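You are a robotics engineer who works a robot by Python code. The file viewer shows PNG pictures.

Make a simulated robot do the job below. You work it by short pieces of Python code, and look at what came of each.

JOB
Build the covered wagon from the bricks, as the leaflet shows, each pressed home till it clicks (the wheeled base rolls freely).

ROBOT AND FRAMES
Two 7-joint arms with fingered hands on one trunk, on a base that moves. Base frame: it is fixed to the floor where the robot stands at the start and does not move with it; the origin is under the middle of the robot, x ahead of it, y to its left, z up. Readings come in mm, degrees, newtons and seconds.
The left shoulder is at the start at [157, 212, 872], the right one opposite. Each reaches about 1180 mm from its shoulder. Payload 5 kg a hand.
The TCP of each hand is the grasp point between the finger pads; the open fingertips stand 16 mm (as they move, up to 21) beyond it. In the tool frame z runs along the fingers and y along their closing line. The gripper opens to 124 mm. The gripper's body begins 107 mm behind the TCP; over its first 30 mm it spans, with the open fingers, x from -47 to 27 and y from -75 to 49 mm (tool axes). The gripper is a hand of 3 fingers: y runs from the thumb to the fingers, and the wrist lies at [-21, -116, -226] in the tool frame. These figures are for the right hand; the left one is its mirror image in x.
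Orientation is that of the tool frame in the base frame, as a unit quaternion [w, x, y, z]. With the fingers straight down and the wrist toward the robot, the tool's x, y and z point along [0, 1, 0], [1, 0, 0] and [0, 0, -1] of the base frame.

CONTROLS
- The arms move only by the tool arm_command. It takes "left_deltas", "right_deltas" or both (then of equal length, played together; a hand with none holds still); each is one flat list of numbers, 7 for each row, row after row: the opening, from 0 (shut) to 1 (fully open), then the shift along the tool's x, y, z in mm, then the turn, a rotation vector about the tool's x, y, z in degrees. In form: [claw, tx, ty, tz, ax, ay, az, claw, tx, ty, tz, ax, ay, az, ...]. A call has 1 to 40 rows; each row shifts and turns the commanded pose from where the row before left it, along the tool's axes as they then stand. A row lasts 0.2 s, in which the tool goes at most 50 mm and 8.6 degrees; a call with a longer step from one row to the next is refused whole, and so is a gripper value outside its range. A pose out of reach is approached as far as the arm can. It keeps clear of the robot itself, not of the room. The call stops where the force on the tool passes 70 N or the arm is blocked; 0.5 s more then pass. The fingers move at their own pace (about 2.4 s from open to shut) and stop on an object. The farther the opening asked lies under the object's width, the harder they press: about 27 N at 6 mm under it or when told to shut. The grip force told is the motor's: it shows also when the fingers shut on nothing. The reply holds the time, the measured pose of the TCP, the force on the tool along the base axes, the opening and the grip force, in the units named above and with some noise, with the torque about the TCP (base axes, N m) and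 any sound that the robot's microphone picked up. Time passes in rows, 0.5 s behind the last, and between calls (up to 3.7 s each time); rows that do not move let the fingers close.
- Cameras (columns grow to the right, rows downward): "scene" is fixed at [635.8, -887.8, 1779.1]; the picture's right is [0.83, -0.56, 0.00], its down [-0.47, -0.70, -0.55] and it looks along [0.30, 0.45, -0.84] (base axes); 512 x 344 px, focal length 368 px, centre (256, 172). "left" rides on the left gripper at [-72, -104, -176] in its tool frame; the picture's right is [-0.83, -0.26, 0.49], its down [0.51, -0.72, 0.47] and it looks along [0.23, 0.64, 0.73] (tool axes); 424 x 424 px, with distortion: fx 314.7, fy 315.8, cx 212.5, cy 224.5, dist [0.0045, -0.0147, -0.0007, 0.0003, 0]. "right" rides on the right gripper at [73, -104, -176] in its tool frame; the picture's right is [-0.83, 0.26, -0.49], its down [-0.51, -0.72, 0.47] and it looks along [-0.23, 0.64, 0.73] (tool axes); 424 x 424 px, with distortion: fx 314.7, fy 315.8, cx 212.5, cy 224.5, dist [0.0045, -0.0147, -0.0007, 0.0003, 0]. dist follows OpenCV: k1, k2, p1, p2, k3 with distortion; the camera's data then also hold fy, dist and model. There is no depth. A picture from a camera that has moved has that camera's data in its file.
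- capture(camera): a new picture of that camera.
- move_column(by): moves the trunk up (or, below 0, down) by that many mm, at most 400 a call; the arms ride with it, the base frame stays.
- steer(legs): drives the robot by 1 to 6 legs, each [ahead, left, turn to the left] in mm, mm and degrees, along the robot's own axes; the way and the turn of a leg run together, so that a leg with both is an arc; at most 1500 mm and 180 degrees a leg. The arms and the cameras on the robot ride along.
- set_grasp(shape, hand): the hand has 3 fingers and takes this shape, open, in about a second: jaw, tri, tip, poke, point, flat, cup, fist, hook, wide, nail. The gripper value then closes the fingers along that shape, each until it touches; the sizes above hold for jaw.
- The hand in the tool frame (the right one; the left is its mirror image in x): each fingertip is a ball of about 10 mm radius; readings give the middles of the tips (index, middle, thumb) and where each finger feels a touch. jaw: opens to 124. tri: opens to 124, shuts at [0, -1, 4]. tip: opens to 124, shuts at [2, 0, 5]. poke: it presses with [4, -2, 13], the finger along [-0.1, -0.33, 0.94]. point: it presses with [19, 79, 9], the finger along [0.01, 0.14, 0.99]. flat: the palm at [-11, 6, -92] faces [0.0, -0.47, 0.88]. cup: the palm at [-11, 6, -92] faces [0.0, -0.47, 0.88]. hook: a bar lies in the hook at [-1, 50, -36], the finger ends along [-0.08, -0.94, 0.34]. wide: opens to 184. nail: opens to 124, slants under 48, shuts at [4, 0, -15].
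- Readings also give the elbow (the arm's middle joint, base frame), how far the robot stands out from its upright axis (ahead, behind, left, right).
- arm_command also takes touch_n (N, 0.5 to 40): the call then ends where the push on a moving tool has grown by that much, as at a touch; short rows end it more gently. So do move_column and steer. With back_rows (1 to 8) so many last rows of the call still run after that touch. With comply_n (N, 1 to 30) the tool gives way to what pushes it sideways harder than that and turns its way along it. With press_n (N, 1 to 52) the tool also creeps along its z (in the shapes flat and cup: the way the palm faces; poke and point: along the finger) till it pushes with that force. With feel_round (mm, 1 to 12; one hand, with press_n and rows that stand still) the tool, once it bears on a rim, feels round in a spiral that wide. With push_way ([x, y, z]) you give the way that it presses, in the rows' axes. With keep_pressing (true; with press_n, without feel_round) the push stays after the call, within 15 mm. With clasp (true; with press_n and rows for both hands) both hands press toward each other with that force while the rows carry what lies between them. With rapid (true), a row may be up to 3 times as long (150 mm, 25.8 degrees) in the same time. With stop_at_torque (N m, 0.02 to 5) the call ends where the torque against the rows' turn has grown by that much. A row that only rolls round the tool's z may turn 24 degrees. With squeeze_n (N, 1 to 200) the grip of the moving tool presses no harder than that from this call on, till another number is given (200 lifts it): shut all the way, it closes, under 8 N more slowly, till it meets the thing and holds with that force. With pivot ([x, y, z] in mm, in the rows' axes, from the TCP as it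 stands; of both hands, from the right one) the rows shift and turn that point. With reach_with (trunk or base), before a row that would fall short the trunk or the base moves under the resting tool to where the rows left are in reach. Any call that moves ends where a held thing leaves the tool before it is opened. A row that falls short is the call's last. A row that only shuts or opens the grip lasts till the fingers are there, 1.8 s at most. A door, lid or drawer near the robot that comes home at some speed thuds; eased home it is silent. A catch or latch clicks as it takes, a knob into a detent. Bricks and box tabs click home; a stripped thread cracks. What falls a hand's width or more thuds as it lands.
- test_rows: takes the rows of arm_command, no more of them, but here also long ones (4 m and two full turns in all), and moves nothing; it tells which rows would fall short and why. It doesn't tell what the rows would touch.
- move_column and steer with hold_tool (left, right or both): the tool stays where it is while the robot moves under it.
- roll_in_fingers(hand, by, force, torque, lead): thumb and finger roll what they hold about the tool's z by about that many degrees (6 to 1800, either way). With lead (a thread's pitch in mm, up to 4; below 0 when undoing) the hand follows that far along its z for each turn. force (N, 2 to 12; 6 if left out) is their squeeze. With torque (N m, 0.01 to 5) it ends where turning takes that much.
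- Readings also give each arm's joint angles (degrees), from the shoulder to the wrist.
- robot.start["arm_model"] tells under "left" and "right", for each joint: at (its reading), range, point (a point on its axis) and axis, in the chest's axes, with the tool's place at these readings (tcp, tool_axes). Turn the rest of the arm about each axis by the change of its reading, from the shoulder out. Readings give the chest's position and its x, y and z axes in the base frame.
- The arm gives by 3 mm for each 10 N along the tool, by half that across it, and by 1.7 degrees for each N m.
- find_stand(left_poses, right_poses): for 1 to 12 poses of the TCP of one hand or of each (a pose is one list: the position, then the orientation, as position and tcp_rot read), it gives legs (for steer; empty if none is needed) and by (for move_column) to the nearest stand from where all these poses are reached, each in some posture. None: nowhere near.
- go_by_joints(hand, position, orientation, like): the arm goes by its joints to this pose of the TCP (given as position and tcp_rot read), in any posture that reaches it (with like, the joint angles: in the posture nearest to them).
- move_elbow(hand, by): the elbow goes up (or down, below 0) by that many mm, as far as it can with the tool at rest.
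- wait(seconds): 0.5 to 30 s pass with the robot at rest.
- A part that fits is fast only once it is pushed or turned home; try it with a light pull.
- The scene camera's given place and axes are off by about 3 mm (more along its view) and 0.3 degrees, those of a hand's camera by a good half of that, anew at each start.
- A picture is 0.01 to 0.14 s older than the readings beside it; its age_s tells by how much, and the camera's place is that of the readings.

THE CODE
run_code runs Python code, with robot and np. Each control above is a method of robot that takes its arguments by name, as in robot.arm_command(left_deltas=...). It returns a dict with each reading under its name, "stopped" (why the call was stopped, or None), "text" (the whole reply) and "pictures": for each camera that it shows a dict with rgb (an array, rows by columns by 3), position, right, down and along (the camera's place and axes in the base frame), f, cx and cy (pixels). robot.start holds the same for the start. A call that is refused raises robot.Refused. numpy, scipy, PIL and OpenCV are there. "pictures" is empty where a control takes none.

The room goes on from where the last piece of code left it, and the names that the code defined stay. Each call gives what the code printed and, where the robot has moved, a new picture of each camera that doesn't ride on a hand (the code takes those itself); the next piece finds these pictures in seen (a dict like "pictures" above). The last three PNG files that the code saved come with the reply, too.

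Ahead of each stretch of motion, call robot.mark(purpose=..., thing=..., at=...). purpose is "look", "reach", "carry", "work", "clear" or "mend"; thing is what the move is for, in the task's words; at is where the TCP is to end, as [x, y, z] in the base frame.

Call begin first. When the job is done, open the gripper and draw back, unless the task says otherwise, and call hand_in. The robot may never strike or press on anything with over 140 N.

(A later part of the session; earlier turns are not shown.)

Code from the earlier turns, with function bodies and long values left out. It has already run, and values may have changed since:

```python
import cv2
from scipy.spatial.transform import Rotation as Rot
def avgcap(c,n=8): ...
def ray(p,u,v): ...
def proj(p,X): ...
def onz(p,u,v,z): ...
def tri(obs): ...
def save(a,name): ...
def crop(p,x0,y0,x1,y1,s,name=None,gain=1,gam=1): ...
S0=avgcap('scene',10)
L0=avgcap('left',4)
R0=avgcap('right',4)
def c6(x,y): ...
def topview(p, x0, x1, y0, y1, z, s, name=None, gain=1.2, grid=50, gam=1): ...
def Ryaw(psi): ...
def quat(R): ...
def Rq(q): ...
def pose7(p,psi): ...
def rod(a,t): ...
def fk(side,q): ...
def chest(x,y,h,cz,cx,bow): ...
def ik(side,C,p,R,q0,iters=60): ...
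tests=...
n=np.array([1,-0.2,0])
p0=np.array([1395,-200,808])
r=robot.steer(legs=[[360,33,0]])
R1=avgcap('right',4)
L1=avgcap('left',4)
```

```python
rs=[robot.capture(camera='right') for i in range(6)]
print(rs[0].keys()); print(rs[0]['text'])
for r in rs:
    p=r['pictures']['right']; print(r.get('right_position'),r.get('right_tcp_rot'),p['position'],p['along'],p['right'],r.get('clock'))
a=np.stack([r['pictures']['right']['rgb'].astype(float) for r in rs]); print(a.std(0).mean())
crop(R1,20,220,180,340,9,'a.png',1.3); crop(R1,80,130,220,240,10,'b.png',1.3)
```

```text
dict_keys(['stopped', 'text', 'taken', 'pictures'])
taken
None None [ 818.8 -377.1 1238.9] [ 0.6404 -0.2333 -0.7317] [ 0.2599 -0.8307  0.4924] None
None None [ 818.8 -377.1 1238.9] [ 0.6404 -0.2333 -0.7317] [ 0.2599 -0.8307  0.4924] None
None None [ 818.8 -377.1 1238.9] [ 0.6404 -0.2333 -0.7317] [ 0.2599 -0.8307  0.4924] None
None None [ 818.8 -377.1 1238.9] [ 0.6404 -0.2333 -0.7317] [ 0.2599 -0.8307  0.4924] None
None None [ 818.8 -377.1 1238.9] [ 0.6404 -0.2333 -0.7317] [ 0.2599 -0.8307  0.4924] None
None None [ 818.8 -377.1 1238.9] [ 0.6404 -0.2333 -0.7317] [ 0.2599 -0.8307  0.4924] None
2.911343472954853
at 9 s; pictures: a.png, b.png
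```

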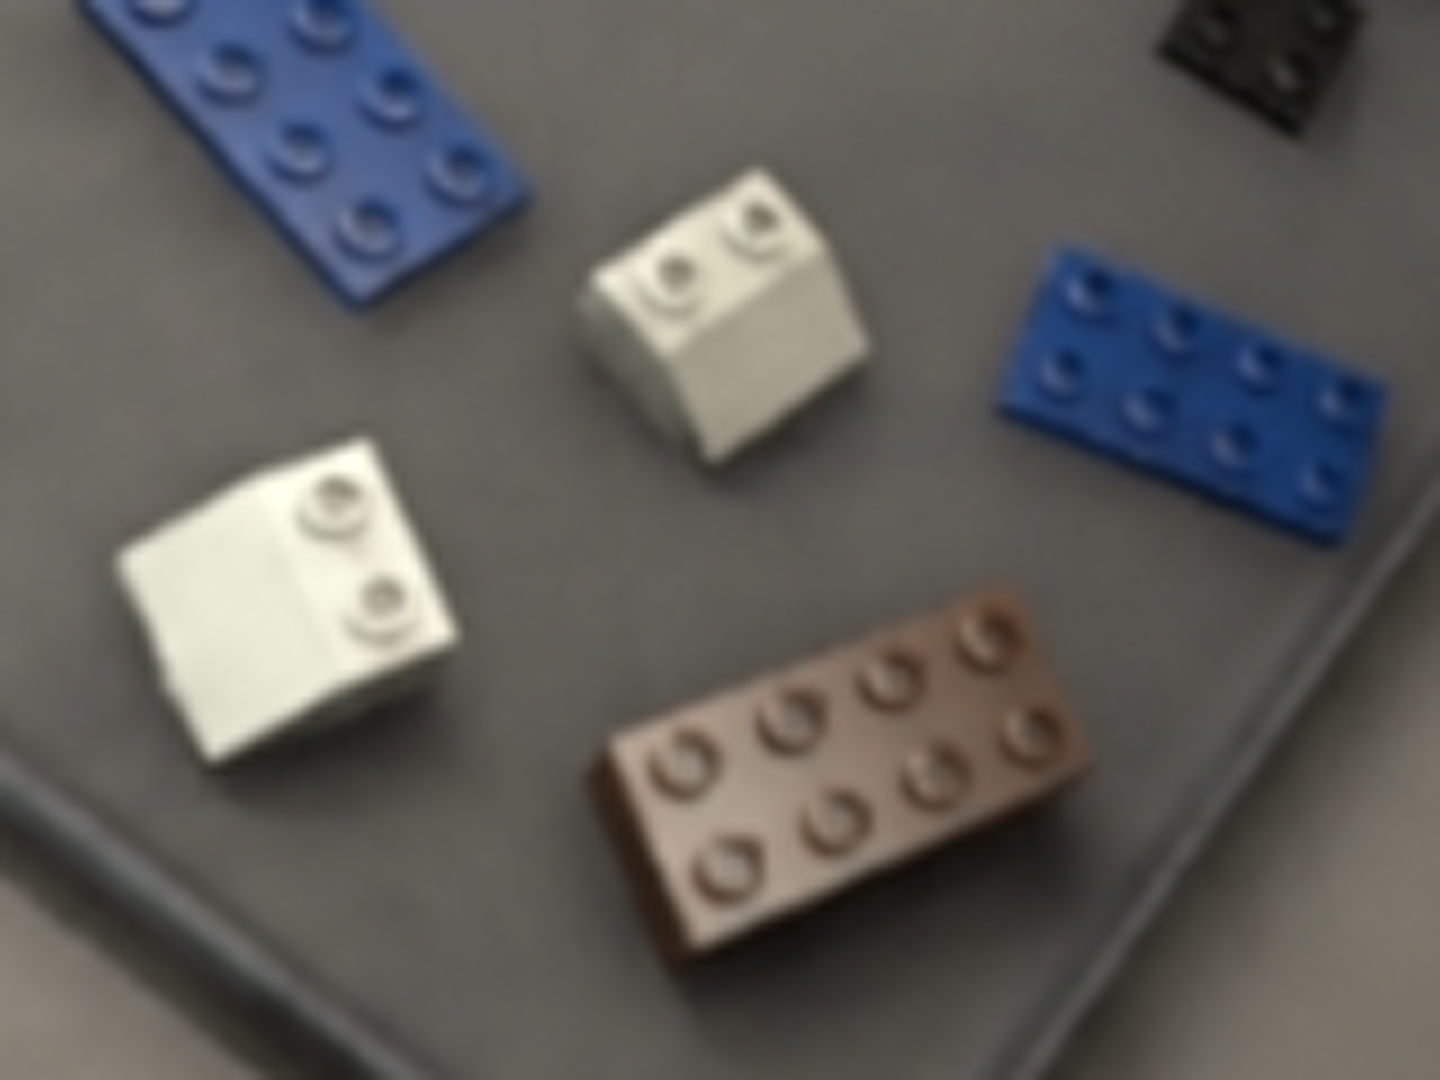

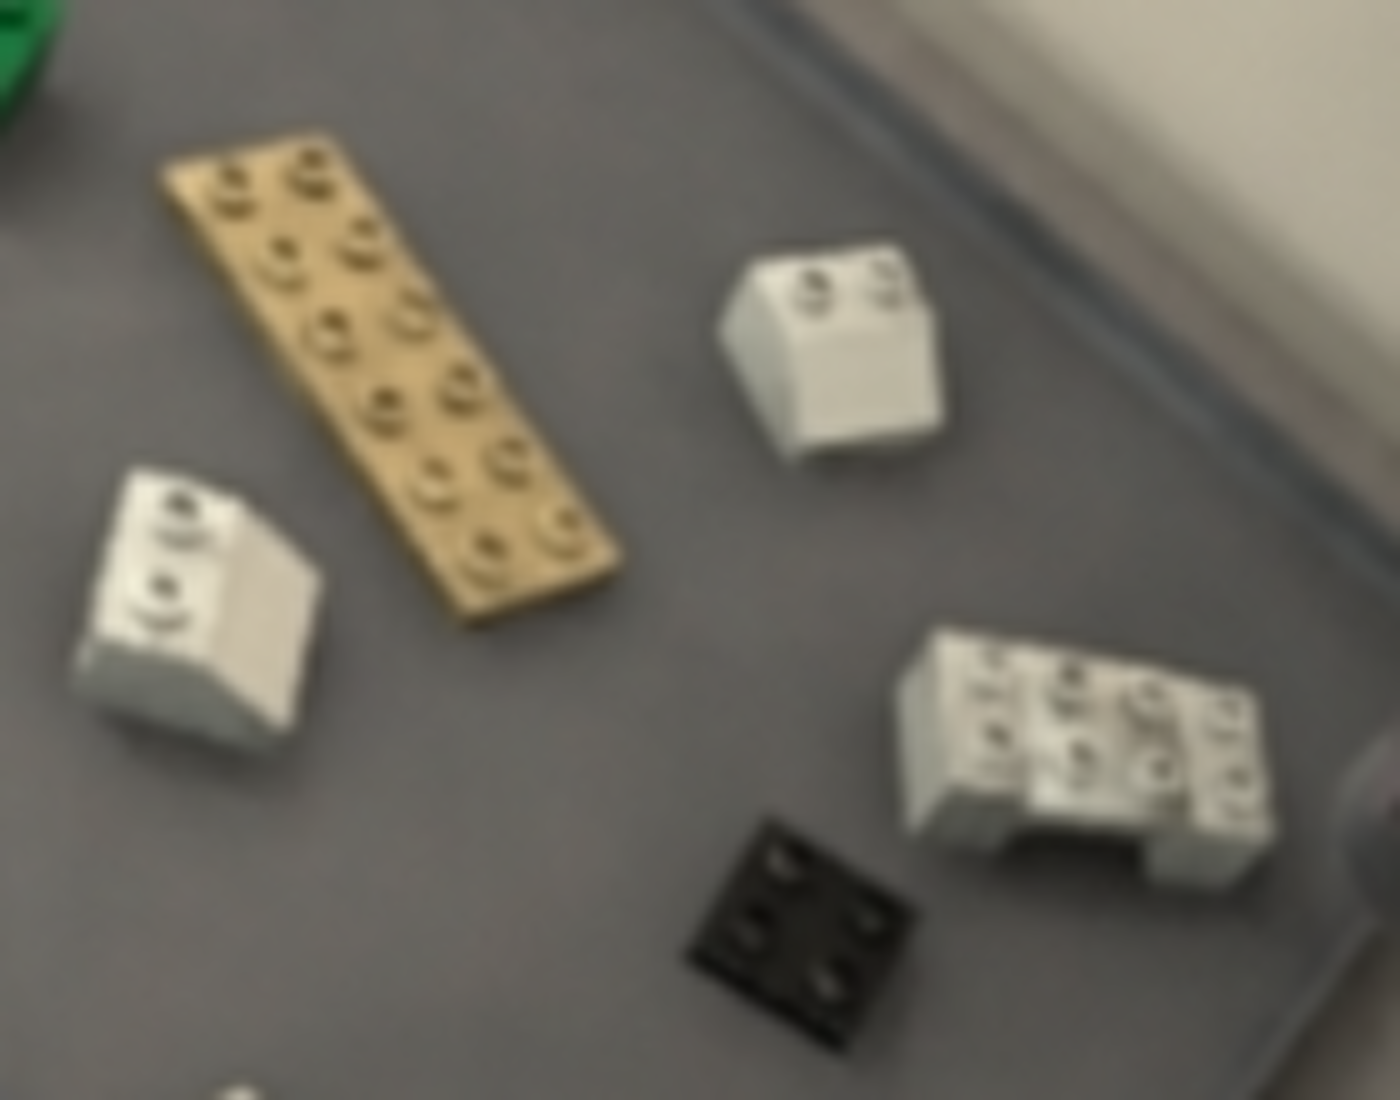

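```python
G=dict(pitch=16.0,H=19.2,hp=6.4,sr=4.7,si=2.9,sh=3.6,gap=0.15,lip=3.4,blur=1.0)
KIND={'b24':(4,2,'H'),'p24':(4,2,'hp'),'b22':(2,2,'H'),'p22':(2,2,'hp'),'p26':(6,2,'hp'),'arch':(4,2,'H'),'slope':(2,2,'H'),'round':(2,2,'H'),'base':(8,4,'hp')}
_ang=np.linspace(0,2*np.pi,16,endpoint=False); _c=np.stack([np.cos(_ang),np.sin(_ang),0*_ang],1)
def geom(kind):
    nx,ny,hk=KIND[kind]; h=G[hk]; P=G['pitch']; a=nx*P/2-G['gap']; b=ny*P/2-G['gap']; F=[]
    st=[((i-(nx-1)/2)*P,(j-(ny-1)/2)*P,h) for i in range(nx) for j in range(ny)]
    if kind=='slope':
        l=G['lip']; st=[s for s in st if s[0]<0]
        pr=[(-a,0),(a,0),(a,l),(0,h),(-a,h)]
        F+=[([(x,b,z) for x,z in pr],(0,1,0),'s1'),([(x,-b,z) for x,z in pr],(0,-1,0),'s3'),([(-a,-b,0),(-a,b,0),(-a,b,h),(-a,-b,h)],(-1,0,0),'s2'),([(a,-b,0),(a,b,0),(a,b,l),(a,-b,l)],(1,0,0),'s0'),
            ([(a,-b,l),(a,b,l),(0,b,h),(0,-b,h)],(h-l,0,a),'sl'),([(-a,-b,h),(-a,b,h),(0,b,h),(0,-b,h)],(0,0,1),'top')]
    elif kind=='round':
        n=32;t=np.linspace(0,2*np.pi,n+1)
        for i in range(n):
            p0=(a*np.cos(t[i]),a*np.sin(t[i]));p1=(a*np.cos(t[i+1]),a*np.sin(t[i+1]));m=(t[i]+t[i+1])/2
            F.append(([p0+(0,),p1+(0,),p1+(h,),p0+(h,)],(np.cos(m),np.sin(m),0),'s%d'%(i//4)))
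        F.append(([(a*np.cos(u),a*np.sin(u),h) for u in t[:-1]],(0,0,1),'top'))
    else:
        F+=[([(a,-b,0),(a,b,0),(a,b,h),(a,-b,h)],(1,0,0),'s0'),([(-a,-b,0),(-a,b,0),(-a,b,h),(-a,-b,h)],(-1,0,0),'s2'),([(-a,b,0),(a,b,0),(a,b,h),(-a,b,h)],(0,1,0),'s1'),([(-a,-b,0),(a,-b,0),(a,-b,h),(-a,-b,h)],(0,-1,0),'s3')]
        if kind=='arch':
            t=np.linspace(0,np.pi,10)
            for sg in(1,-1): F.append(([(16*np.cos(u),sg*b,13*np.sin(u)) for u in t],(0,sg,0),'arc'))
        F.append(([(-a,-b,h),(a,-b,h),(a,b,h),(-a,b,h)],(0,0,1),'top'))
    return [(np.array(v,float),np.array(n,float),c) for v,n,c in F],np.array(st,float)
def TT(x,y,z,yaw,rx=0,ry=0):
    T=np.eye(4); T[:3,:3]=Rot.from_euler('z',yaw,degrees=True).as_matrix()@Rot.from_rotvec(np.radians([rx,ry,0])).as_matrix(); T[:3,3]=[x,y,z]; return T
def app(T,v): return np.asarray(v,float)@T[:3,:3].T+T[:3,3]
SS=4
def labelimg(p,parts,roi,names):
    x0,y0,x1,y1=roi; L=np.zeros(((y1-y0)*SS,(x1-x0)*SS),np.uint8); o=np.array(p['position'])
    def px(V): return np.round((((proj(p,V)-[x0,y0])+0.5)*SS-0.5)*16).astype(np.int32)
    def cid(k): return names.setdefault(k,len(names)+1)
    for idx,(kind,T) in parts:
        F,st=geom(kind); ol=T[:3,:3].T@(o-T[:3,3])
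        for v,n,c in F:
            if (ol-v[0])@n>0: cv2.fillPoly(L,[px(app(T,v))],cid((idx,c)),8,4)
        st=st[np.argsort(-np.linalg.norm(st-ol,axis=1))]; up=np.array([0,0,G['sh']])
        B=px(app(T,st[:,None]+_c*G['sr'])); U=px(app(T,st[:,None]+_c*G['sr']+up)); I=px(app(T,st[:,None]+_c*G['si']+up))
        k=[cid((idx,c)) for c in('ss','sr','sh')]
        for b,u,i in zip(B,U,I):
            cv2.fillConvexPoly(L,cv2.convexHull(np.vstack([b,u])),k[0],8,4); cv2.fillConvexPoly(L,u,k[1],8,4); cv2.fillConvexPoly(L,i,k[2],8,4)
    return L
def cover(p,parts,roi,names,blur):
    L=labelimg(p,parts,roi,names); x0,y0,x1,y1=roi; out={}
    for k in np.flatnonzero(np.bincount(L.ravel())):
        m=cv2.resize((L==k).astype(np.float32),(x1-x0,y1-y0),interpolation=cv2.INTER_AREA)
        out[k]=cv2.GaussianBlur(m,(0,0),blur)
    return out
def order(p,parts):
    o=np.array(p['position']); it=list(enumerate(parts))
    z0=parts[0][1]; zi=np.linalg.inv(z0)
    it.sort(key=lambda e:(round((zi@e[1][1])[2,3]/3.2),-np.linalg.norm(e[1][1][:3,3]-o))); return it
def getroi(p,parts,pad=8):
    V=np.vstack([app(T,np.vstack([f[0] for f in geom(k)[0]])) for k,T in parts]); uv=proj(p,V); h,w=p['rgb'].shape[:2]
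    return (max(0,int(uv[:,0].min()-pad)),max(0,int(uv[:,1].min()-pad)),min(w,int(uv[:,0].max()+pad+1)),min(h,int(uv[:,1].max()+pad+1)))
def fit(p,make,x0,steps,mask=None,blurs=(2.5,1.0),iters=5,band=4,prior=None,only=None,ret=False):
    """make(x)-> list of (kind,T); colours are fitted linearly"""
    x=np.array(x0,float); steps=np.array(steps,float); xi=x.copy(); b0=G['blur'] if 'dist' in p else 0.5
    for bl in blurs:
        bl=max(bl,b0) if bl>1.0 else b0
        roi=getroi(p,make(x),int(6+3*bl)); a,b,c,d=roi
        I=p['rgb'].astype(np.float32)
        if bl>b0: I=cv2.GaussianBlur(I,(0,0),np.sqrt(bl*bl-b0*b0))
        I=I[b:d,a:c]; names={}; od=[i for i,_ in order(p,make(x))]
        def cv(x):
            pr=make(x); return cover(p,[(i,pr[i]) for i in od],roi,names,bl)
        for it in range(iters):
            C=cv(x); fg=1-C.get(0,0*I[...,0])
            if only is not None: fg=sum(v for k,v in C.items() if k and [n for n in names if names[n]==k][0][0] in only)
            rr=int(band+bl); W=cv2.dilate((fg>0.5).astype(np.uint8),cv2.getStructuringElement(cv2.MORPH_ELLIPSE,(2*rr+1,2*rr+1)))>0
            if mask is not None: W&=mask[b:d,a:c]
            if W.sum()<30: return x,dict(rms=999,n=0,sd=np.full(len(x),99.))
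            yy,xx=np.nonzero(W); X=(xx-xx.mean())/xx.std(); Y=(yy-yy.mean())/yy.std()
            keys=[k for k in C if C[k][W].sum()>1.5]
            bas={}
            for k in keys:
                s=C[k][W].sum()
                bas[k]=np.stack([1+0*X,X,Y,X*X,X*Y,Y*Y][:(6 if s>500 else 3 if s>60 else 1)],1)
            A=np.hstack([C[k][W][:,None]*bas[k] for k in keys]); y=I[W]; w=np.ones(len(y))
            for j in range(3):
                co=np.linalg.solve((A*w[:,None]).T@A+1e-3*np.eye(A.shape[1]),(A*w[:,None]).T@y); res=y-A@co; e=np.linalg.norm(res,axis=1)
                sc=max(np.median(e)*2.5,6); w=1/(1+(e/sc)**2)
            col={};i=0
            for k in keys: n=bas[k].shape[1]; col[k]=bas[k]@co[i:i+n]; i+=n
            mean=y.mean(0)
            def syn(C): return sum(C[k][W][:,None]*col.get(k,mean) for k in C)
            J=[]
            for j in range(len(x)):
                dx=np.zeros(len(x)); dx[j]=steps[j]*bl; J.append((syn(cv(x+dx))-syn(cv(x-dx)))/(2*dx[j]))
            AW=(A*w[:,None]).T; Ai=np.linalg.inv(AW@A+1e-3*np.eye(A.shape[1]))
            J=np.stack([(j-A@(Ai@(AW@j))).ravel() for j in J],1); w3=np.repeat(w,3)
            s2=(w3*res.ravel()**2).sum()/w3.sum()*20
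            Hh=(J*w3[:,None]).T@J/s2+1e-6*np.eye(len(x)); g=(J*w3[:,None]).T@res.ravel()/s2
            if prior is not None:
                pw=1/np.array(prior,float)**2; Hh=Hh+np.diag(pw); g=g+pw*(xi-x)
            dx=np.linalg.solve(Hh,g)*1.2; m=np.abs(dx/steps).max(); dx*=min(1,5*bl/max(m,1e-9)); x=x+dx
            if m<0.12*bl: break
    info=dict(rms=round(float(np.sqrt((res**2).mean())),1),n=int(W.sum()),sd=np.sqrt(np.diag(np.linalg.inv(Hh))).round(2),H=Hh)
    if ret:
        S=I.copy(); S[W]=A@co; info['pair']=np.hstack([I,S])
    return x,info
def overlay(p,parts,s=6,roi=None,pad=12,gain=1.3,gam=0.9,cols=None):
    roi=roi or getroi(p,parts,pad); a=np.ascontiguousarray(crop(p,*roi,s,gain=gain,gam=gam).astype(np.uint8)); o=np.array(p['position'])
    def px(V): return np.round((((proj(p,V)-roi[:2])+0.5)*s-0.5)*16).astype(np.int32)
    for i,(k,T) in enumerate(parts):
        F,st=geom(k); ol=T[:3,:3].T@(o-T[:3,3]); col=cols[i] if cols else (0,255,255)
        for v,n,c in F:
            if (ol-v[0])@n>0 and not(k=='round' and c!='top'): cv2.polylines(a,[px(app(T,v))],True,col,1,cv2.LINE_AA,4)
        for q in st: cv2.polylines(a,[px(app(T,q+_c*G['sr']+[0,0,G['sh']]))],True,col,1,cv2.LINE_AA,4)
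    return a
PARTS=dict(brown1=['b24',1265,-160,80],brown2=['b24',1138,-212,90],brown3=['b24',972,-415,-35],red=['b24',1097,-106,68],blue1=['p24',1176,-140,-62],blue2=['p24',1034,-298,72],blue3=['p24',1060,-440,94],black=['p22',1133,-423,0],green=['b22',1193,-227,5],
 arch1=['arch',1005,-75,65],arch2=['arch',977,-240,58],arch3=['arch',1193,-452,-63],s1=['slope',1310,-225,60],s2=['slope',1245,-378,-135],s3=['slope',1124,-314,-80],s4=['slope',1040,-176,60],s5=['slope',1028,-366,-115],s6=['slope',958,-335,150],yellow=['round',1080,-232,0],tan=['p26',1192,-313,58])
Z0=811
save(overlay(R1,[(v[0],TT(v[1],v[2],Z0,v[3])) for k,v in PARTS.items() if k not in('arch1',)],4,roi=(0,50,230,350)),'a.png')
save(overlay(S0,[(v[0],TT(v[1],v[2],Z0,v[3])) for k,v in PARTS.items()],9,roi=(200,75,350,205),gain=1),'b.png')
```

```text
at 9 s; pictures: a.png, b.png
```

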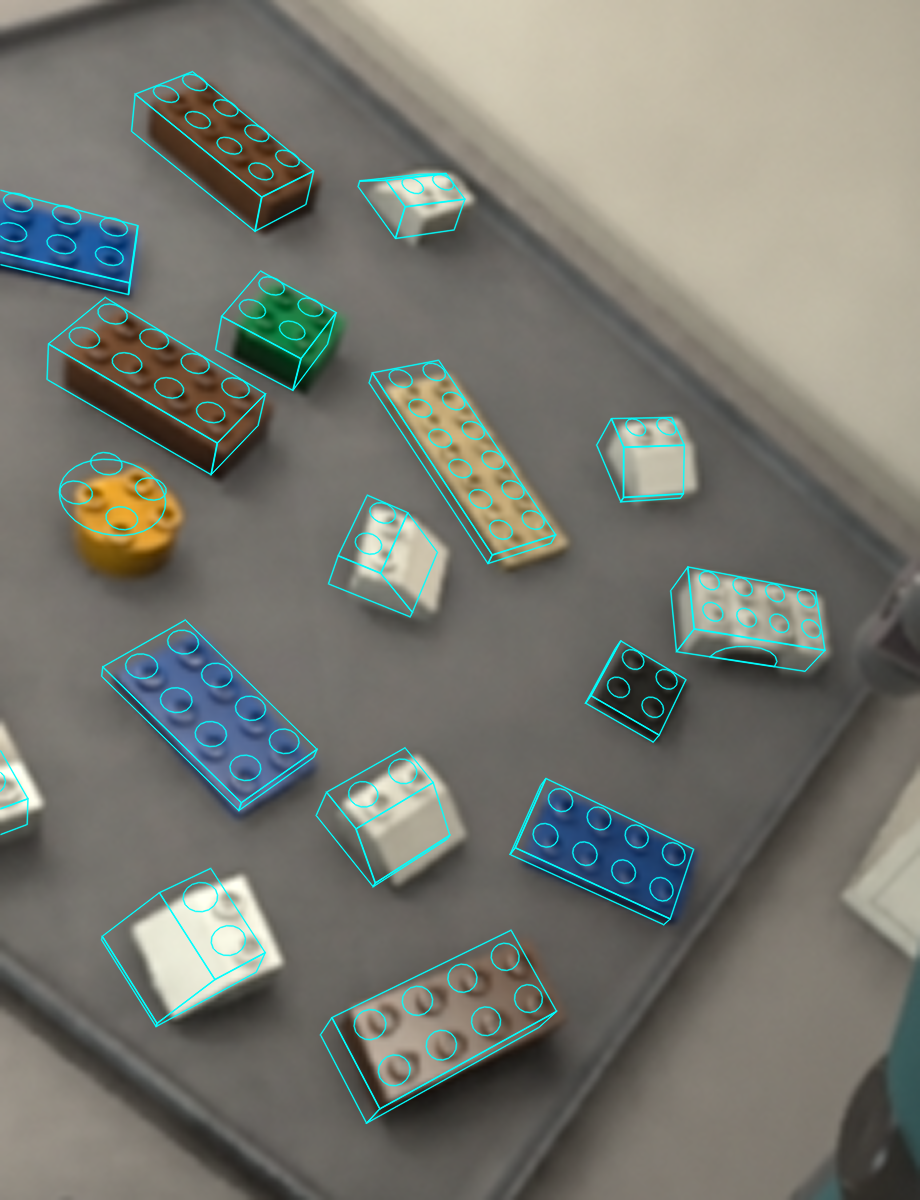

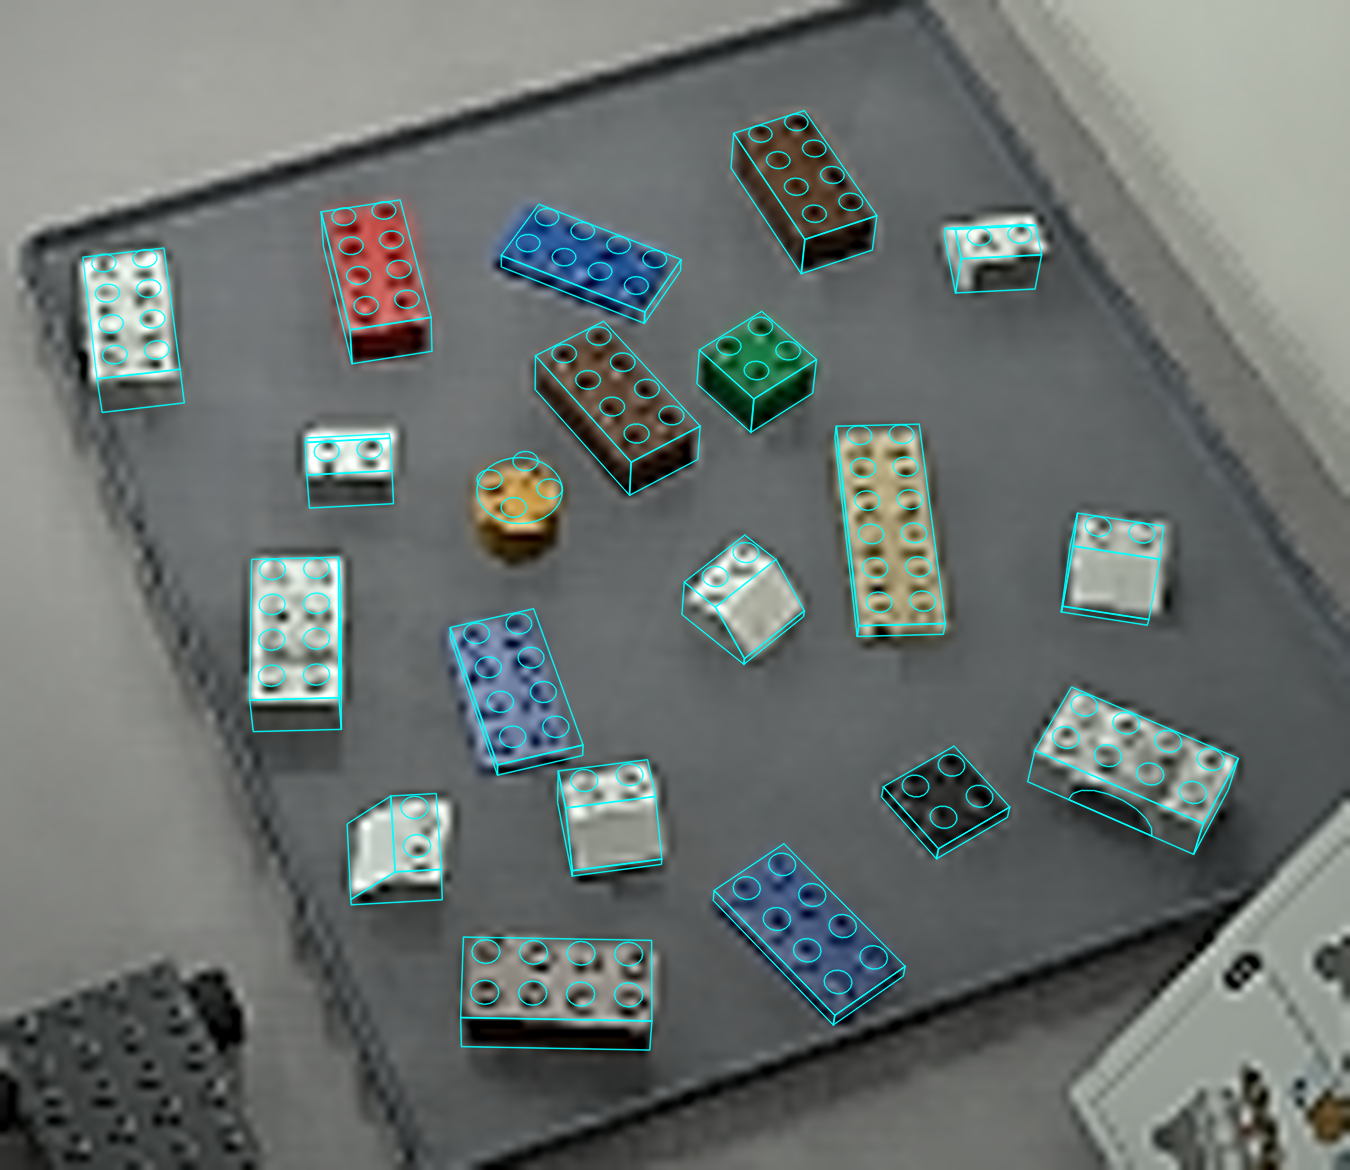

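```python
import time
t0=time.time()
FR={}
for k,v in PARTS.items():
    if k in('arch1','red','arch2','s4'): continue
    x,inf=fit(R1,lambda x:[(v[0],TT(x[0],x[1],Z0,x[2]))],[v[1]-2,v[2]-3,v[3]],[.4,.4,1],blurs=(3,1.8,1))
    x2,inf2=fit(R1,lambda x:[(v[0],TT(*x))],[x[0],x[1],Z0,x[2]],[.4,.4,.4,1],blurs=(1,),iters=8)
    FR[k]=x; print(k,x.round(1),inf['rms'],inf['sd'],x2.round(1),inf2['sd'])
print(time.time()-t0)
save(overlay(R1,[(PARTS[k][0],TT(x[0],x[1],Z0,x[2])) for k,x in FR.items()],5,roi=(0,50,230,350)),'a.png')
```

```text
brown1 [1265.2 -165.7   77.5] 4.7 [0.17 0.13 0.31] [1271.8 -162.4  804.9   78. ] [0.29 0.19 0.38 0.3 ]
brown2 [1137.1 -218.4   88.8] 7.6 [0.16 0.16 0.34] [1140.5 -216.4  806.6   88.8] [0.37 0.22 0.41 0.31]
brown3 [ 974.3 -419.6  -39.7] 6.8 [0.09 0.07 0.15] [ 974.7 -419.7  809.4  -39.6] [0.13 0.09 0.35 0.17]
blue1 [1172.3 -143.5  -59.8] 6.0 [0.21 0.16 0.41] [1173.2 -142.9  810.1  -60. ] [0.48 0.27 0.43 0.42]
blue2 [1031.7 -301.9   68.5] 6.1 [0.12 0.09 0.2 ] [1032.5 -301.7  809.6   68.5] [0.16 0.09 0.3  0.2 ]
blue3 [1059.3 -444.    96.7] 4.7 [0.2  0.2  0.31] [1062.1 -444.4  807.3   96.7] [0.46 0.2  0.72 0.33]
black [ 1.1327e+03 -4.2600e+02 -1.0000e-01] 4.6 [0.24 0.24 0.78] [ 1.1368e+03 -4.2660e+02  8.0600e+02 -6.0000e-01] [0.35 0.28 0.63 0.84]
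green [1192.7 -233.4    6.6] 5.8 [0.22 0.15 0.58] [1199.1 -230.9  804.1    5.4] [0.56 0.24 0.51 0.51]
arch3 [1192.4 -455.7  -63.6] 8.5 [0.16 0.18 0.38] [1195.4 -456.3  807.6  -63.8] [0.53 0.18 0.55 0.38]
s1 [1310.9 -229.8   70.4] 9.9 [0.33 0.24 0.8 ] [1311.8 -229.4  809.9   70.1] [0.55 0.23 0.36 0.83]
s2 [1247.  -383.2 -127.7] 5.8 [0.19 0.13 0.49] [1256.5 -383.2  802.  -127.7] [0.32 0.12 0.28 0.62]
s3 [1124.  -320.3  -70.9] 6.1 [0.11 0.09 0.4 ] [1124.9 -320.   809.8  -70.7] [0.64 0.16 0.7  0.51]
s5 [1028.8 -372.1 -111.3] 5.7 [0.1  0.05 0.3 ] [1028.5 -372.1  811.5 -112.2] [0.17 0.07 0.37 0.31]
s6 [ 960.7 -341.   142.4] 6.7 [0.07 0.06 0.23] [ 961.1 -341.1  810.1  142.2] [0.15 0.05 0.31 0.24]
yellow [1078.1 -239.   -26. ] 6.9 [0.12 0.1  0.61] [1078.4 -238.8  810.4  -25.8] [0.26 0.18 0.44 0.64]
tan [1190.  -320.6   59. ] 6.3 [0.16 0.11 0.22] [1194.7 -319.9  805.3   59.4] [0.44 0.13 0.47 0.2 ]
9.232449769973755
at 9 s; pictures: a.png
```

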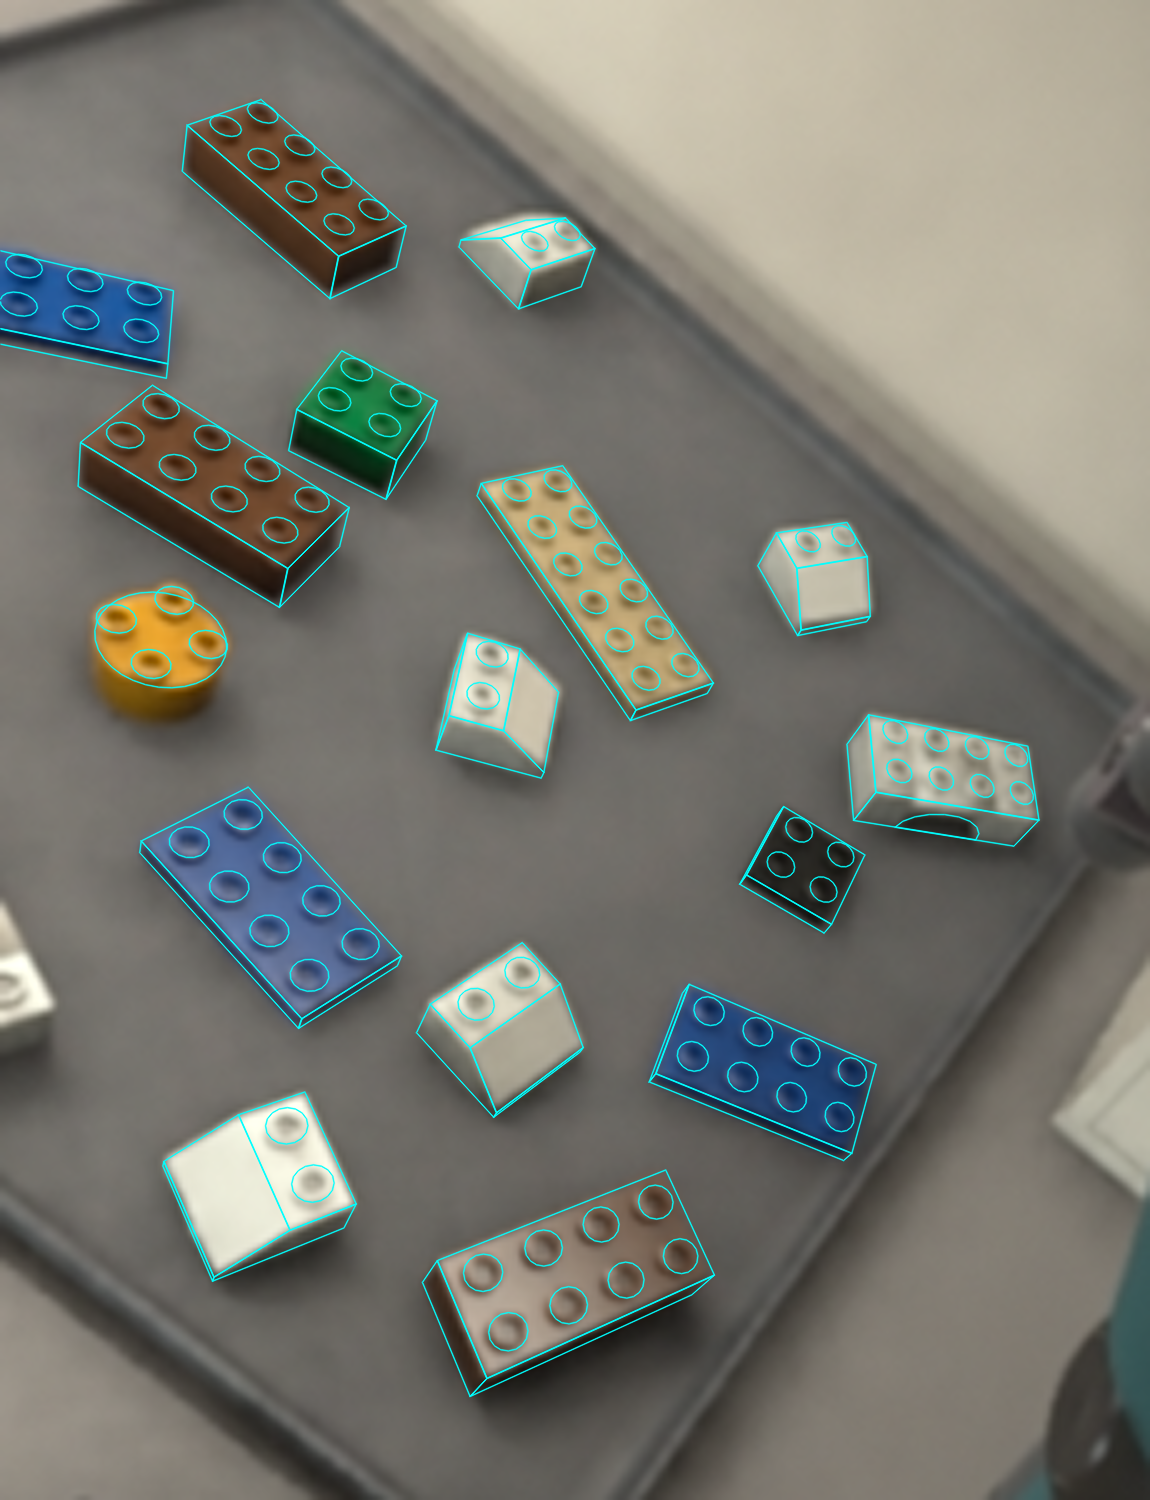

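```python
for k,x in FR.items(): PARTS[k][1:]=list(x)
def top(k): return G[KIND[k][2]]
OBS={}
for nm,p in [('S0',S0),('R0',R0),('L0',L0),('R1',R1)]:
    for k,v in PARTS.items():
        uv=proj(p,app(TT(v[1],v[2],Z0,v[3]),np.vstack([f[0] for f in geom(v[0])[0]]))); h,w=p['rgb'].shape[:2]
        if uv.min()<-3 or uv[:,0].max()>w+3: continue
        x,inf=fit(p,lambda x:[(v[0],TT(x[0],x[1],Z0,x[2]))],[v[1],v[2]+(3 if nm=='S0' else 0),v[3]],[.8,.8,2] if nm!='R1' else [.4,.4,1],blurs=(2.5,1.5,1))
        OBS[nm,k]=x
for k,v in PARTS.items():
    o=[(p,*proj(p,[*OBS[nm,k][:2],Z0+top(v[0])])) for nm,p in [('R0',R0),('L0',L0),('R1',R1)] if (nm,k) in OBS]
    s=''
    if len(o)>1: X,e=tri(o); s=str((X-[0,0,top(v[0])]).round(1))
    print(k,{nm:OBS[nm,k].round(1).tolist() for nm in['S0','R0','L0','R1'] if (nm,k) in OBS},s)
for nm,p in [('S0',S0),('R0',R0),('R1',R1)]:
  for z in(828,836):
    x,inf=fit(p,lambda x:[('base',TT(x[0],x[1],z,x[2]))],[829-(z+6.4-828)*.2,-394-(z+6.4-828)*.5,-98],[.6,.6,.7],blurs=(3,2,1),band=1); print(nm,z,x.round(1),inf['rms'])
  save(overlay(p,[('base',TT(x[0],x[1],z,x[2]))],8,gain=1.6),nm+'.png')
```

```text
brown1 {'S0': [1265.3, -160.1, 77.4], 'R0': [1260.7, -165.2, 77.4], 'L0': [1272.9, -161.9, 77.2], 'R1': [1265.0, -165.7, 77.5]} [1272.6 -162.3  806.7]
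brown2 {'S0': [1136.2, -212.5, 87.8], 'R0': [1132.5, -217.8, 91.1], 'L0': [1141.8, -214.3, 87.8], 'R1': [1137.1, -218.4, 88.8]} [1142.7 -215.7  806.3]
brown3 {'S0': [972.2, -417.6, -40.0], 'R0': [964.8, -419.0, -39.5], 'R1': [974.2, -419.6, -39.8]} [ 978.2 -420.   800.3]
red {'S0': [1096.8, -107.0, 65.0], 'R0': [1093.0, -112.4, 63.8], 'L0': [1102.0, -108.0, 65.0]} [1104.1 -108.5  806. ]
blue1 {'S0': [1173.3, -137.9, -60.9], 'R0': [1171.0, -141.6, -60.0], 'L0': [1178.4, -139.2, -60.0]} [1179.5 -139.3  807.8]
blue2 {'S0': [1030.8, -297.5, 68.8], 'R0': [1024.6, -302.3, 67.4], 'R1': [1031.7, -301.9, 68.5]} [1036.  -300.2  802.4]
blue3 {'S0': [1056.8, -446.6, 91.9], 'R0': [1054.5, -444.0, 96.8], 'R1': [1058.9, -444.1, 96.9]} [1061.8 -444.7  805.8]
black {'S0': [1133.3, -423.0, -4.3], 'R0': [1128.6, -426.0, -2.9], 'R1': [1132.7, -426.1, -1.3]} [1136.1 -426.4  806.2]
green {'S0': [1193.1, -228.1, 4.6], 'R0': [1185.5, -233.4, 7.7], 'L0': [1198.2, -229.3, 6.0], 'R1': [1192.8, -233.4, 6.3]} [1199.9 -230.9  805.2]
arch1 {'S0': [999.4, -80.6, 63.4], 'R0': [1000.3, -80.3, 62.1], 'L0': [1007.8, -75.9, 62.9]} [1009.4  -76.2  806. ]
arch2 {'S0': [974.7, -244.6, 56.2], 'R0': [972.9, -245.3, 55.3]} 
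arch3 {'S0': [1192.3, -454.5, -64.0], 'R0': [1186.2, -456.2, -64.5], 'R1': [1192.4, -455.8, -63.9]} [1199.  -457.1  803.8]
s1 {'S0': [1311.6, -225.0, 69.8], 'R0': [1308.5, -231.1, 65.7], 'L0': [1318.7, -227.6, 68.8], 'R1': [1310.8, -229.9, 69.7]} [1318.6 -228.5  807.3]
s2 {'S0': [1253.6, -371.3, -131.2], 'R0': [1243.8, -381.7, -127.9], 'R1': [1247.2, -383.1, -127.4]} [1250.6 -382.3  807.5]
s3 {'S0': [1122.5, -317.6, -69.1], 'R0': [1118.7, -320.2, -70.4], 'R1': [1124.1, -320.2, -70.5]} [1128.7 -319.1  804.8]
s4 {'S0': [1040.7, -176.9, 54.4], 'R0': [1037.9, -180.3, 55.4]} 
s5 {'S0': [1027.1, -368.7, -112.5], 'R0': [1023.9, -371.5, -110.6], 'R1': [1028.7, -372.0, -111.6]} [1031.3 -371.5  805.6]
s6 {'S0': [958.9, -337.9, 139.8], 'R0': [956.9, -341.2, 141.6], 'R1': [960.6, -341.1, 142.3]} [ 962.  -340.6  806.7]
yellow {'S0': [1077.1, -234.8, -14.5], 'R0': [1072.1, -239.0, -24.8], 'R1': [1078.0, -239.0, -25.7]} [1082.5 -236.4  804. ]
tan {'S0': [1189.6, -315.9, 59.3], 'R0': [1184.6, -320.5, 58.6], 'R1': [1189.9, -320.5, 59.1]} [1195.4 -319.4  804.7]
S0 828 [ 825.7 -398.   -95.8] 19.4
S0 836 [ 819.4 -401.3  -94. ] 20.1
R0 828 [ 825.2 -400.2  -99.8] 10.6
R0 836 [ 818.4 -400.6 -100.2] 11.6
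R1 828 [ 825.3 -402.6 -100. ] 8.5
R1 836 [ 825.4 -402.9  -99.4] 9.1
at 9 s; pictures: S0.png, R0.png, R1.png
```

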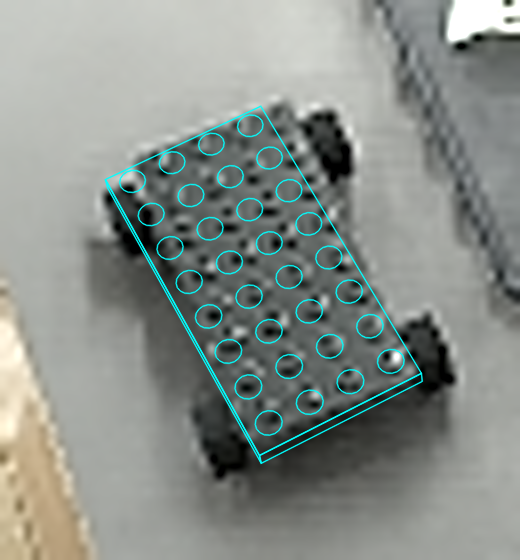

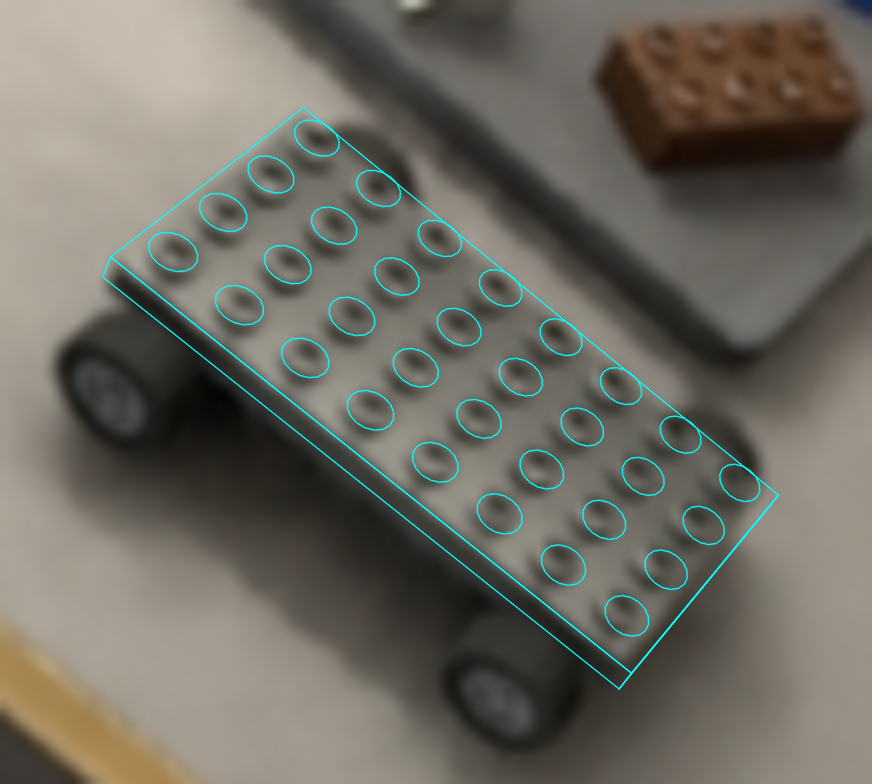

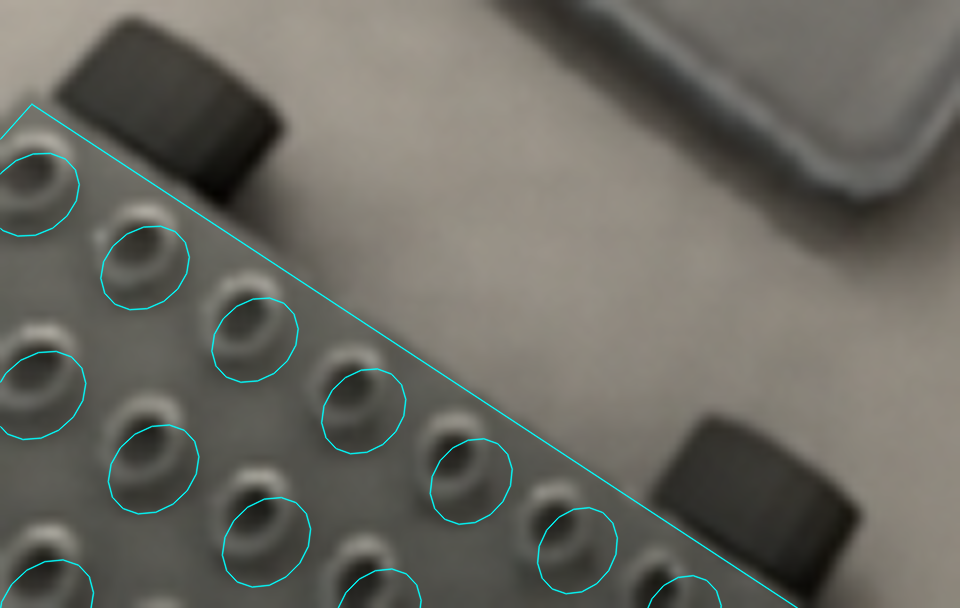

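```python
Z0=806.0
for k,v in PARTS.items():
    c=[(onz(p,*proj(p,[*OBS[nm,k][:2],811+top(v[0])]),Z0+top(v[0]))[:2],OBS[nm,k][2],w) for nm,p,w in [('R0',R0,1),('L0',L0,2),('R1',R1,3)] if (nm,k) in OBS]
    w=np.array([e[2] for e in c],float); w/=w.sum()
    v[1:3]=sum(e[0]*u for e,u in zip(c,w)); v[3]=sum(e[1]*u for e,u in zip(c,w)); print(k,np.round(v[1:],1))
def camT(p):
    M=np.stack([p['right'],p['down'],p['along']],1); U,_,Vt=np.linalg.svd(M); T=np.eye(4); T[:3,:3]=U@Vt; T[:3,3]=p['position']; return T
def readT(r,side='right'):
    T=np.eye(4); T[:3,:3]=Rq(r[side+'_tcp_rot']); T[:3,3]=r[side+'_position']; return T
def PT(p,psi,R=None):
    T=np.eye(4); T[:3,:3]=Ryaw(psi) if R is None else R; T[:3,3]=p; return T
def yawof(T): return np.degrees(np.arctan2(T[1,1],T[0,1]))
def desc(T):
    y=yawof(T); return np.r_[T[:3,3],y,np.degrees(Rot.from_matrix(Ryaw(y).T@T[:3,:3]).as_rotvec())[:2]].round(2)
MOUNTS=[np.linalg.inv(readT(robot.start))@camT(R0)]
def meanT(Ts):
    T=np.eye(4); T[:3,:3]=Rot.from_matrix([t[:3,:3] for t in Ts]).mean().as_matrix(); T[:3,3]=np.mean([t[:3,3] for t in Ts],0); return T
MOUNTS.append(np.linalg.inv(readT(dict(right_position=[923.1,-451.6,1063.4],right_tcp_rot=[0.001,0.707,0.707,0.001])))@camT(R1))
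ST=dict(cmd=PT([923.1,-451.6,1063.4],-0.15),g=1.0)
def rows_from(T0,Ts,gs):
    out=[];T=T0
    for t,g in zip(Ts,gs):
        D=np.linalg.inv(T)@t; out+=[float(g)]+[float(v) for v in D[:3,3]]+[float(v) for v in np.degrees(Rot.from_matrix(D[:3,:3]).as_rotvec())]; T=t
    return out
def path(T0,way,v=38,w=7.5,blend=35,rot=(0.0,1.0),ease=2):
    """way: via points (xyz) and the last a full pose; corners rounded; the turn runs over the share rot of the way"""
    T1=way[-1]; P=[T0[:3,3]]+[np.array(q,float) for q in way[:-1]]+[T1[:3,3]]; pts=[P[0]]
    for i in range(1,len(P)-1):
        a,b=P[i-1]-P[i],P[i+1]-P[i]; la,lb=np.linalg.norm(a),np.linalg.norm(b)
        A=P[i]+a/max(la,1e-6)*min(blend,la/2); B=P[i]+b/max(lb,1e-6)*min(blend,lb/2)
        pts+=[(1-t)**2*A+2*t*(1-t)*P[i]+t*t*B for t in np.linspace(0,1,12)]
    pts=np.array(pts+[P[-1]]); s=np.r_[0,np.cumsum(np.linalg.norm(np.diff(pts,axis=0),axis=1)+1e-6)]
    u=np.linspace(0,1,400); X=np.stack([np.interp(u*s[-1],s,pts[:,i]) for i in range(3)],1)
    rv=Rot.from_matrix(T1[:3,:3]@T0[:3,:3].T).as_rotvec(); f=np.clip((u-rot[0])/(rot[1]-rot[0]),0,1)
    c=np.r_[0,np.cumsum(np.maximum(np.linalg.norm(np.diff(X,axis=0),axis=1)/v,np.diff(f)*np.degrees(np.linalg.norm(rv))/w)+1e-9)]
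    n=max(1,int(np.ceil(c[-1]+ease))) if c[-1]>0.5 else 1
    sp=np.minimum(1,np.minimum(np.arange(1,n+1),np.arange(n,0,-1))/(ease+1)); tt=np.cumsum(sp)/sp.sum()*c[-1]
    Ts=[]
    for t in tt:
        ui=np.interp(t,c,u); T=np.eye(4); T[:3,3]=[np.interp(ui,u,X[:,i]) for i in range(3)]; T[:3,:3]=Rot.from_rotvec(rv*np.interp(ui,u,f)).as_matrix()@T0[:3,:3]; Ts.append(T)
    return Ts
LOG=[]
def brief(r):
    ks=['clock','right_position','right_contact_force','right_ft_torque','right_grip_width','right_finger_force','right_fingertips','right_joint angles']
    known=set(robot.start.keys())
    print(' | '.join(str(r.get(k)) for k in ks),'stopped:',r['stopped'],{k:v for k,v in r.items() if k not in known})
    ex=[l for l in r['text'].split('\n') if l.split(':')[0] not in r]
    if ex: print('   ',ex)
def send(Ts,g=None,quiet=False,**kw):
    gs=[ST['g'] if g is None else g]*len(Ts) if np.isscalar(g) or g is None else g
    r=robot.arm_command(right_deltas=rows_from(ST['cmd'],Ts,gs),**kw)
    ST['cmd']=Ts[-1].copy(); ST['g']=gs[-1]; ST['r']=r; LOG.append(r)
    if not quiet: brief(r)
    return r
def test(Ts,T0=None):
    r=robot.test_rows(right_deltas=rows_from(ST['cmd'] if T0 is None else T0,Ts,[ST['g']]*len(Ts))); return r['text']
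def foot(k):
    v=PARTS[k]; nx,ny,_=KIND[v[0]]; return TT(v[1],v[2],Z0,v[3]),nx*8,ny*8
def clear(k,psi,half,off=(0,0),xs=(12,-12,4)):
    v=PARTS[k]; R=Ryaw(psi); c=np.array([v[1],v[2],0])+R@[off[0],off[1],0]; out=[]
    for nm,b in zip('imt',[(xs[0],half+10),(xs[1],half+10),(xs[2],-half-10)]):
        q=c+R@[b[0],b[1],0]; best=(99,'')
        for j in PARTS:
            if j==k or j in DONE: continue
            T,a,bb=foot(j); l=app(np.linalg.inv(T),q); d=np.hypot(max(abs(l[0])-a,0),max(abs(l[1])-bb,0))-10
            best=min(best,(round(d,1),j))
        out.append((nm,)+best)
    return out
DONE=set()
print(clear('brown2',88.8,39))
v=PARTS['brown2']; Tp=PT(np.array([v[1],v[2],Z0+19.2+50])+Ryaw(v[3])@[4,0,0],v[3])
Ts=path(ST['cmd'],[Tp]); print(len(Ts),test(Ts))
```

```text
brown1 [1273.4 -163.4   77.4]
brown2 [1142.9 -216.5   88.8]
brown3 [ 974.8 -419.9  -39.7]
red [1104.6 -109.4   64.6]
blue1 [1182.3 -140.3  -60. ]
blue2 [1033.4 -301.    68.2]
blue3 [1061.6 -444.7   96.9]
black [1136.3 -426.5   -1.7]
green [1199.1 -231.9    6.5]
arch1 [1009.8  -76.9   62.7]
arch2 [ 979.1 -243.3   55.3]
arch3 [1196.4 -456.7  -64. ]
s1 [1320.2 -229.1   68.7]
s2 [1252.6 -382.7 -127.5]
s3 [1127.5 -319.4  -70.5]
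s4 [1044.9 -177.6   55.4]
s5 [1031.1 -371.7 -111.4]
s6 [ 962.4 -340.6  142.1]
yellow [1080.7 -237.2  -25.5]
tan [1193.9 -319.7   59. ]
[('i', np.float64(24.6), 'red'), ('m', np.float64(10.6), 'blue1'), ('t', np.float64(23.6), 's3')]
14 every row is in reach
right fingertips at the last pose, as now bent (base frame): [[1133.0, -144.0, 872.0], [1158.0, -144.0, 871.0], [1139.0, -287.0, 874.0]]
at 9 s; pictures: scene
```

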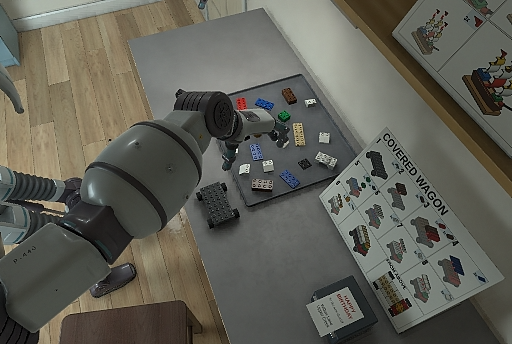

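```python
robot.mark(purpose="reach",thing="first brown 2x4 brick",at=[float(v[1]),float(v[2]),Z0+22])
r=send(Ts,g=0.63)
def snap(n=4):
    p=avgcap('right',n); p['read']=readT(ST['r']); p['cmd']=ST['cmd'].copy(); p['r']=ST['r']; return p
R2=snap(); print(desc(ST['cmd']),desc(R2['read']),desc(camT(R2)@np.linalg.inv(meanT(MOUNTS))))
MOUNTS.append(np.linalg.inv(R2['read'])@camT(R2)); print([m[:3,3].round(2) for m in MOUNTS])
def allparts(): return [(v[0],TT(v[1],v[2],Z0,v[3])) for k,v in PARTS.items() if k not in DONE]
def visible(p,parts):
    o=[]
    for k,T in parts:
        uv=proj(p,T[:3,3])
        if (T[:3,3]-p['position'])@p['along']>60 and uv.min()>-30 and uv.max()<450: o.append((k,T))
    return o
save(overlay(R2,visible(R2,allparts()),3,roi=(0,0,424,424)),'a.png')
```

```text
12.6 | [1140.2, -216.0, 874.4] | [-0.7, -0.1, 0.8] | [-0.01, 0.02, 0.0] | 79.3 | 0.1 | [[7.7, 47.9, 4.9], [-15.7, 49.3, 4.3], [0.1, -49.1, 4.4]] | [77.1, 40.1, -45.4, 75.9, 92.0, -83.3, -66.1] stopped: None {"right joints allow a turn about the tool's z of": [150.0, -120.0]}
[1138.86 -216.46  875.2    88.82    0.      0.  ] [ 1.1402e+03 -2.1600e+02  8.7440e+02  8.8630e+01 -1.2000e-01 -1.1000e-01] [ 1.14109e+03 -2.16490e+02  8.74300e+02  8.87900e+01 -2.10000e-01
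 -8.00000e-02]
[array([  73.2 , -103.91, -174.59]), array([  74.5 , -103.8 , -175.79]), array([  72.55, -104.83, -174.96])]
at 13 s; pictures: scene, a.png
```

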